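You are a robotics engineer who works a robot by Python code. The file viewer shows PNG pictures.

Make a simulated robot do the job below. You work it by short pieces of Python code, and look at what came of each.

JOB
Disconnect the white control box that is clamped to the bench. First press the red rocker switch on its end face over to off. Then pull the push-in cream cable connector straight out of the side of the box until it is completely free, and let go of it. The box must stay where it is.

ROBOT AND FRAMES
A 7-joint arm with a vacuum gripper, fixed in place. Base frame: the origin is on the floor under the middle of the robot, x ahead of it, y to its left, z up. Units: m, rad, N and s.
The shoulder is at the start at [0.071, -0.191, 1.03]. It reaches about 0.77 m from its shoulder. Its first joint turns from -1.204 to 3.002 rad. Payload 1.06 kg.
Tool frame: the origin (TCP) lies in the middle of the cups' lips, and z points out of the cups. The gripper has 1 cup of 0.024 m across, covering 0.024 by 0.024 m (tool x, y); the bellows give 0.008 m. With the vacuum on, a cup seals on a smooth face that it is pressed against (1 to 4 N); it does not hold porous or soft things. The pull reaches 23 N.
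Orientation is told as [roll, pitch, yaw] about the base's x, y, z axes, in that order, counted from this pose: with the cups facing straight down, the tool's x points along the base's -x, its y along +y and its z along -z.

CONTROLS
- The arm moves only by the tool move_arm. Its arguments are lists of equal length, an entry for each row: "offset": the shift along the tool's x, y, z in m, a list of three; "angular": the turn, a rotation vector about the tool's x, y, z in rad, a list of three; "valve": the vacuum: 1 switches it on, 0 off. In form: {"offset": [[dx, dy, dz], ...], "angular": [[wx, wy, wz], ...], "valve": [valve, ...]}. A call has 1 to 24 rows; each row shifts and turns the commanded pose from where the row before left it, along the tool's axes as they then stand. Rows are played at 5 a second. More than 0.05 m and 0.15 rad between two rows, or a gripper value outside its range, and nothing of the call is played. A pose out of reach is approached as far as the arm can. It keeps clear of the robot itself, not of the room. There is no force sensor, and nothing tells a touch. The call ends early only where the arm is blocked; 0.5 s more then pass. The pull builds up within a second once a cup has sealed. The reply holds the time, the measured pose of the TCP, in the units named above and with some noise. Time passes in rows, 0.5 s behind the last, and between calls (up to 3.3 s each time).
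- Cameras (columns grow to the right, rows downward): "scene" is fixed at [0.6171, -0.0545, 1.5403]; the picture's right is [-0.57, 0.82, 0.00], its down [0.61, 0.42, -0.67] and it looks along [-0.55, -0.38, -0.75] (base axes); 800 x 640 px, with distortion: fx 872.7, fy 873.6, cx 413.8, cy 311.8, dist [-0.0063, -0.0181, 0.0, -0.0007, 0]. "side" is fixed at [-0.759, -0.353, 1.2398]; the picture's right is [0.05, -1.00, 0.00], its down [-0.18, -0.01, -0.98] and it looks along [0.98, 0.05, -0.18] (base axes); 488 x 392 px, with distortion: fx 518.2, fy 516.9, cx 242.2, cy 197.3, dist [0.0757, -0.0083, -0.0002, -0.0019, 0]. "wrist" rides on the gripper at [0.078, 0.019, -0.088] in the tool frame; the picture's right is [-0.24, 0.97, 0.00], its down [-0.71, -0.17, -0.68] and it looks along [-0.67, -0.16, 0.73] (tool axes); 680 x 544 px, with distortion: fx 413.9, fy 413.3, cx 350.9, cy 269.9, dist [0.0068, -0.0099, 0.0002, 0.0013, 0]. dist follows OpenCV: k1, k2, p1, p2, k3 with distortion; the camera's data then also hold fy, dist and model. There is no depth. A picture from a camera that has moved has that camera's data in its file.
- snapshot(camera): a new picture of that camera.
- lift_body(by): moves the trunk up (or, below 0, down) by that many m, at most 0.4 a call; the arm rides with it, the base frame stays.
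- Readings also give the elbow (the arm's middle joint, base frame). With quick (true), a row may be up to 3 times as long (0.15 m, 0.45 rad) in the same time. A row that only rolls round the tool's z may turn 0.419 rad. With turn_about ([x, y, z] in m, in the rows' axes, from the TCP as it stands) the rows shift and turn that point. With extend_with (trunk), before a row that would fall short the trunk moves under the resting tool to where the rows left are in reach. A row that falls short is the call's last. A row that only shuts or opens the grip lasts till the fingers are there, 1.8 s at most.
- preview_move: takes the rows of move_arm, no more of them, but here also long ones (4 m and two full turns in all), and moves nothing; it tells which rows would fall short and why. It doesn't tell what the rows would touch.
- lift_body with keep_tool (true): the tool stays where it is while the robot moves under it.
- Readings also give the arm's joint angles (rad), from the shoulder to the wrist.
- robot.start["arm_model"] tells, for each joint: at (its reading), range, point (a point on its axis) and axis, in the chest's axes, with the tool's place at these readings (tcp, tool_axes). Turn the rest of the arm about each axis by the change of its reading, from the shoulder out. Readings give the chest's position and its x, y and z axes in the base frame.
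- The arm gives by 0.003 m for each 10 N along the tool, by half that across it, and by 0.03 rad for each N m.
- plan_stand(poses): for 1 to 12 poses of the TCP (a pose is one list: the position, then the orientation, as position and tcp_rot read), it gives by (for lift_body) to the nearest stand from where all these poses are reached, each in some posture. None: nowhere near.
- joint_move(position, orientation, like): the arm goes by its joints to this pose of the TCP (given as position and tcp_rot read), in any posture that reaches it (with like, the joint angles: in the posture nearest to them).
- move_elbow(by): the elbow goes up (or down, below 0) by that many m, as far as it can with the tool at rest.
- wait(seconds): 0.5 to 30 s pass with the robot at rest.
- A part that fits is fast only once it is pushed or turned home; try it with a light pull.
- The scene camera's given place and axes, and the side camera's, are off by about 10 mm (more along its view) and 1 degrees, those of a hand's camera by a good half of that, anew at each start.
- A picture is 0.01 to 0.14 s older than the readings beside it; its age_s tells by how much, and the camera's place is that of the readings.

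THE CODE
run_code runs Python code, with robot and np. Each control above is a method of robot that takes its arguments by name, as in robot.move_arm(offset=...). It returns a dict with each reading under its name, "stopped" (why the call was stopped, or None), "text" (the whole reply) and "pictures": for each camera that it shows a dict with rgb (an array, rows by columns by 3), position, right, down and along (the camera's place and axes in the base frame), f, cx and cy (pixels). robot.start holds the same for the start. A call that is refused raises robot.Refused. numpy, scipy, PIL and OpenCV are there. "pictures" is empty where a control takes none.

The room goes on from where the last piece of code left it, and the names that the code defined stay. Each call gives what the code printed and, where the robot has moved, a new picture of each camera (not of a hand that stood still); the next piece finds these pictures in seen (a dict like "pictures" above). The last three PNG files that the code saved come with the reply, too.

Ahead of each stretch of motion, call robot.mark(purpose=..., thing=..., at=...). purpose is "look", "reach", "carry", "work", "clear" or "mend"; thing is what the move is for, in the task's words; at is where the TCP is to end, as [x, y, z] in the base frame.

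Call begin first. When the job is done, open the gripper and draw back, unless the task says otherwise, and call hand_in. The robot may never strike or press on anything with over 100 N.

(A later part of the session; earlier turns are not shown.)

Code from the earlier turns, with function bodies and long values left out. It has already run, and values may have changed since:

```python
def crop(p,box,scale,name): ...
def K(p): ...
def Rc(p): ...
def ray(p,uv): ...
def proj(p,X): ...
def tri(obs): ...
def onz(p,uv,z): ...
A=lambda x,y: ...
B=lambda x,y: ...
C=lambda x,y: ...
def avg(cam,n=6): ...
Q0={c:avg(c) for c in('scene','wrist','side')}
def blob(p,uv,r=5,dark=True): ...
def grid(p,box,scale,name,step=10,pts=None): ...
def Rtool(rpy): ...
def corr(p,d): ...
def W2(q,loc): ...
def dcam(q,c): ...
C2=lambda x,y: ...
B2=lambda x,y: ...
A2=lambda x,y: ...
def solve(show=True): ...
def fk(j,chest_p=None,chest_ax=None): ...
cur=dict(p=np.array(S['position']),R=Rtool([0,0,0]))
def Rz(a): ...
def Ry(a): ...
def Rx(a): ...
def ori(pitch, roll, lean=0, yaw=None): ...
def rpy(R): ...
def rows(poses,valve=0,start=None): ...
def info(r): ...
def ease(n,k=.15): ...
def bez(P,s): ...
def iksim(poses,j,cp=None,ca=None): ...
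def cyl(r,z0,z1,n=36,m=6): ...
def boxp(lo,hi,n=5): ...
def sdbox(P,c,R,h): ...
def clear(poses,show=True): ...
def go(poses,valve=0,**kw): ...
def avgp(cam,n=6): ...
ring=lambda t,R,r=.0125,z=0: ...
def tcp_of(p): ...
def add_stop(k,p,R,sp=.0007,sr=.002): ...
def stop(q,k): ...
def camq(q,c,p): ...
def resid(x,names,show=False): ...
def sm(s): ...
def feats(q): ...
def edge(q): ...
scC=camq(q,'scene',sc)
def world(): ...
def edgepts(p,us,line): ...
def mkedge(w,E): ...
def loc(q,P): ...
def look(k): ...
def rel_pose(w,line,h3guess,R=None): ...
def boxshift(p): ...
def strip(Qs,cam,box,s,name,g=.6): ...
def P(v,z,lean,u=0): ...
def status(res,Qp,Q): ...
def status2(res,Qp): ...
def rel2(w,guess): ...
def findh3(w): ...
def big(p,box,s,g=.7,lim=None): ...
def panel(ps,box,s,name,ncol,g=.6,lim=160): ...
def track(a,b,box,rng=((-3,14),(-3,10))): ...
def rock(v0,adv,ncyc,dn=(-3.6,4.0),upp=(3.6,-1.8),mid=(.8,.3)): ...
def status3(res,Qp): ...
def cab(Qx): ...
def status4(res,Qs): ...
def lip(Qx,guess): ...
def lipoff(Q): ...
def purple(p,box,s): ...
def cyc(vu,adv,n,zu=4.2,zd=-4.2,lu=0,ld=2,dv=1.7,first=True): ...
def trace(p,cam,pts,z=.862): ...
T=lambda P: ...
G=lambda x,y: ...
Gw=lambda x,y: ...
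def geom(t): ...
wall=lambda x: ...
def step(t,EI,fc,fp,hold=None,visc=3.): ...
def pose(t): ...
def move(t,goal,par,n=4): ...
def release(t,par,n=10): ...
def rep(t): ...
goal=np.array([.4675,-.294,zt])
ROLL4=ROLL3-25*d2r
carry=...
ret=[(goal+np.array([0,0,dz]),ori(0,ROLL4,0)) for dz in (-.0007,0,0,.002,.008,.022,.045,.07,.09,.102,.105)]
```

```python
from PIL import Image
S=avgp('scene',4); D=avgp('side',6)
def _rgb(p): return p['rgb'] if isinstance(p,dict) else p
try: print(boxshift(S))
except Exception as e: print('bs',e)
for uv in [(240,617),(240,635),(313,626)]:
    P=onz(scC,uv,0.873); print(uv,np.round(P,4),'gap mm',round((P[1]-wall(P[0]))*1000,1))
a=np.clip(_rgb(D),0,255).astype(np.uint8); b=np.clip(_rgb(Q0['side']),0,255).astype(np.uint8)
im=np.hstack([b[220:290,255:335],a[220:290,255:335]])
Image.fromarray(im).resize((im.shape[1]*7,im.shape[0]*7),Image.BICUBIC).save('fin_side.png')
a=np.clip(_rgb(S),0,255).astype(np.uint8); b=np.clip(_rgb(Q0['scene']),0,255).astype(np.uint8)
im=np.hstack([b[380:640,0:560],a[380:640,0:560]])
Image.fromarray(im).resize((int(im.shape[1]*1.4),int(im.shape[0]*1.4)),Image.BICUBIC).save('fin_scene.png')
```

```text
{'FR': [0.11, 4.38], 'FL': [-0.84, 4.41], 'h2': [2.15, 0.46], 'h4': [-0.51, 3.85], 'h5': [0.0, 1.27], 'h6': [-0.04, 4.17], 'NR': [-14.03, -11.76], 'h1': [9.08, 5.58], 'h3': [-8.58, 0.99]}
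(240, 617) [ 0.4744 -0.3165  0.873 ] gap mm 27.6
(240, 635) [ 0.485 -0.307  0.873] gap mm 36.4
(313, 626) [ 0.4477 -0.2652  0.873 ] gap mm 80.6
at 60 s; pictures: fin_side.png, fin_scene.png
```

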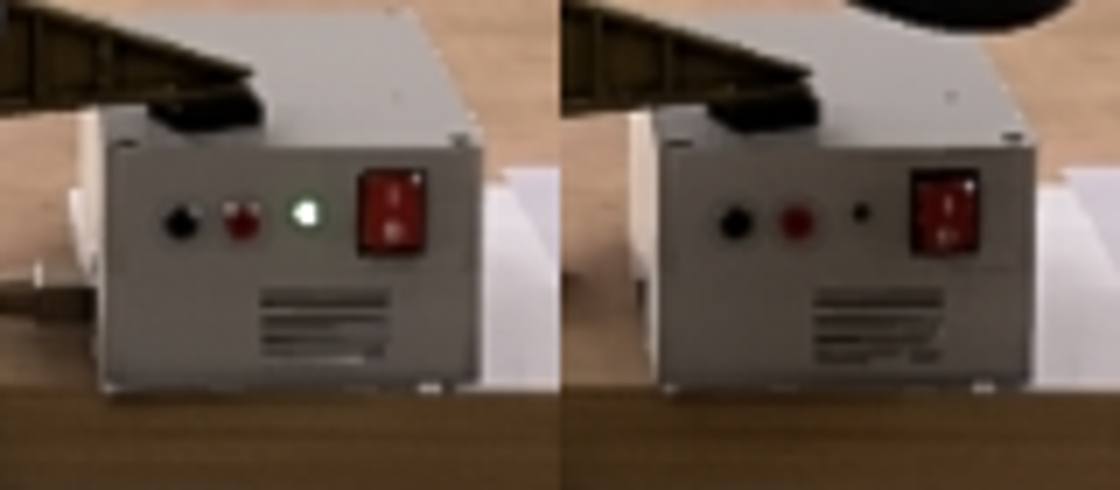

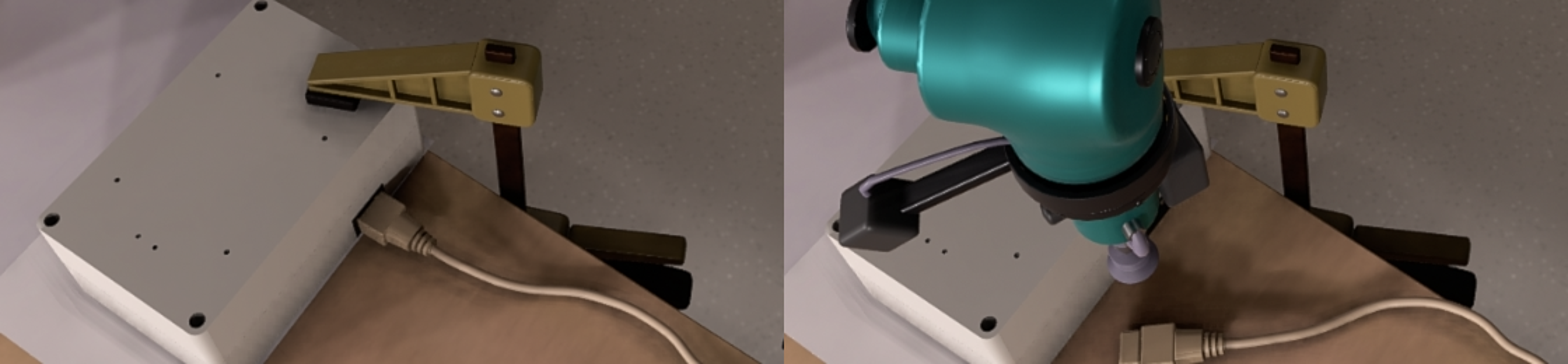

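Request:
hand_in()

```text
Handed in.
```

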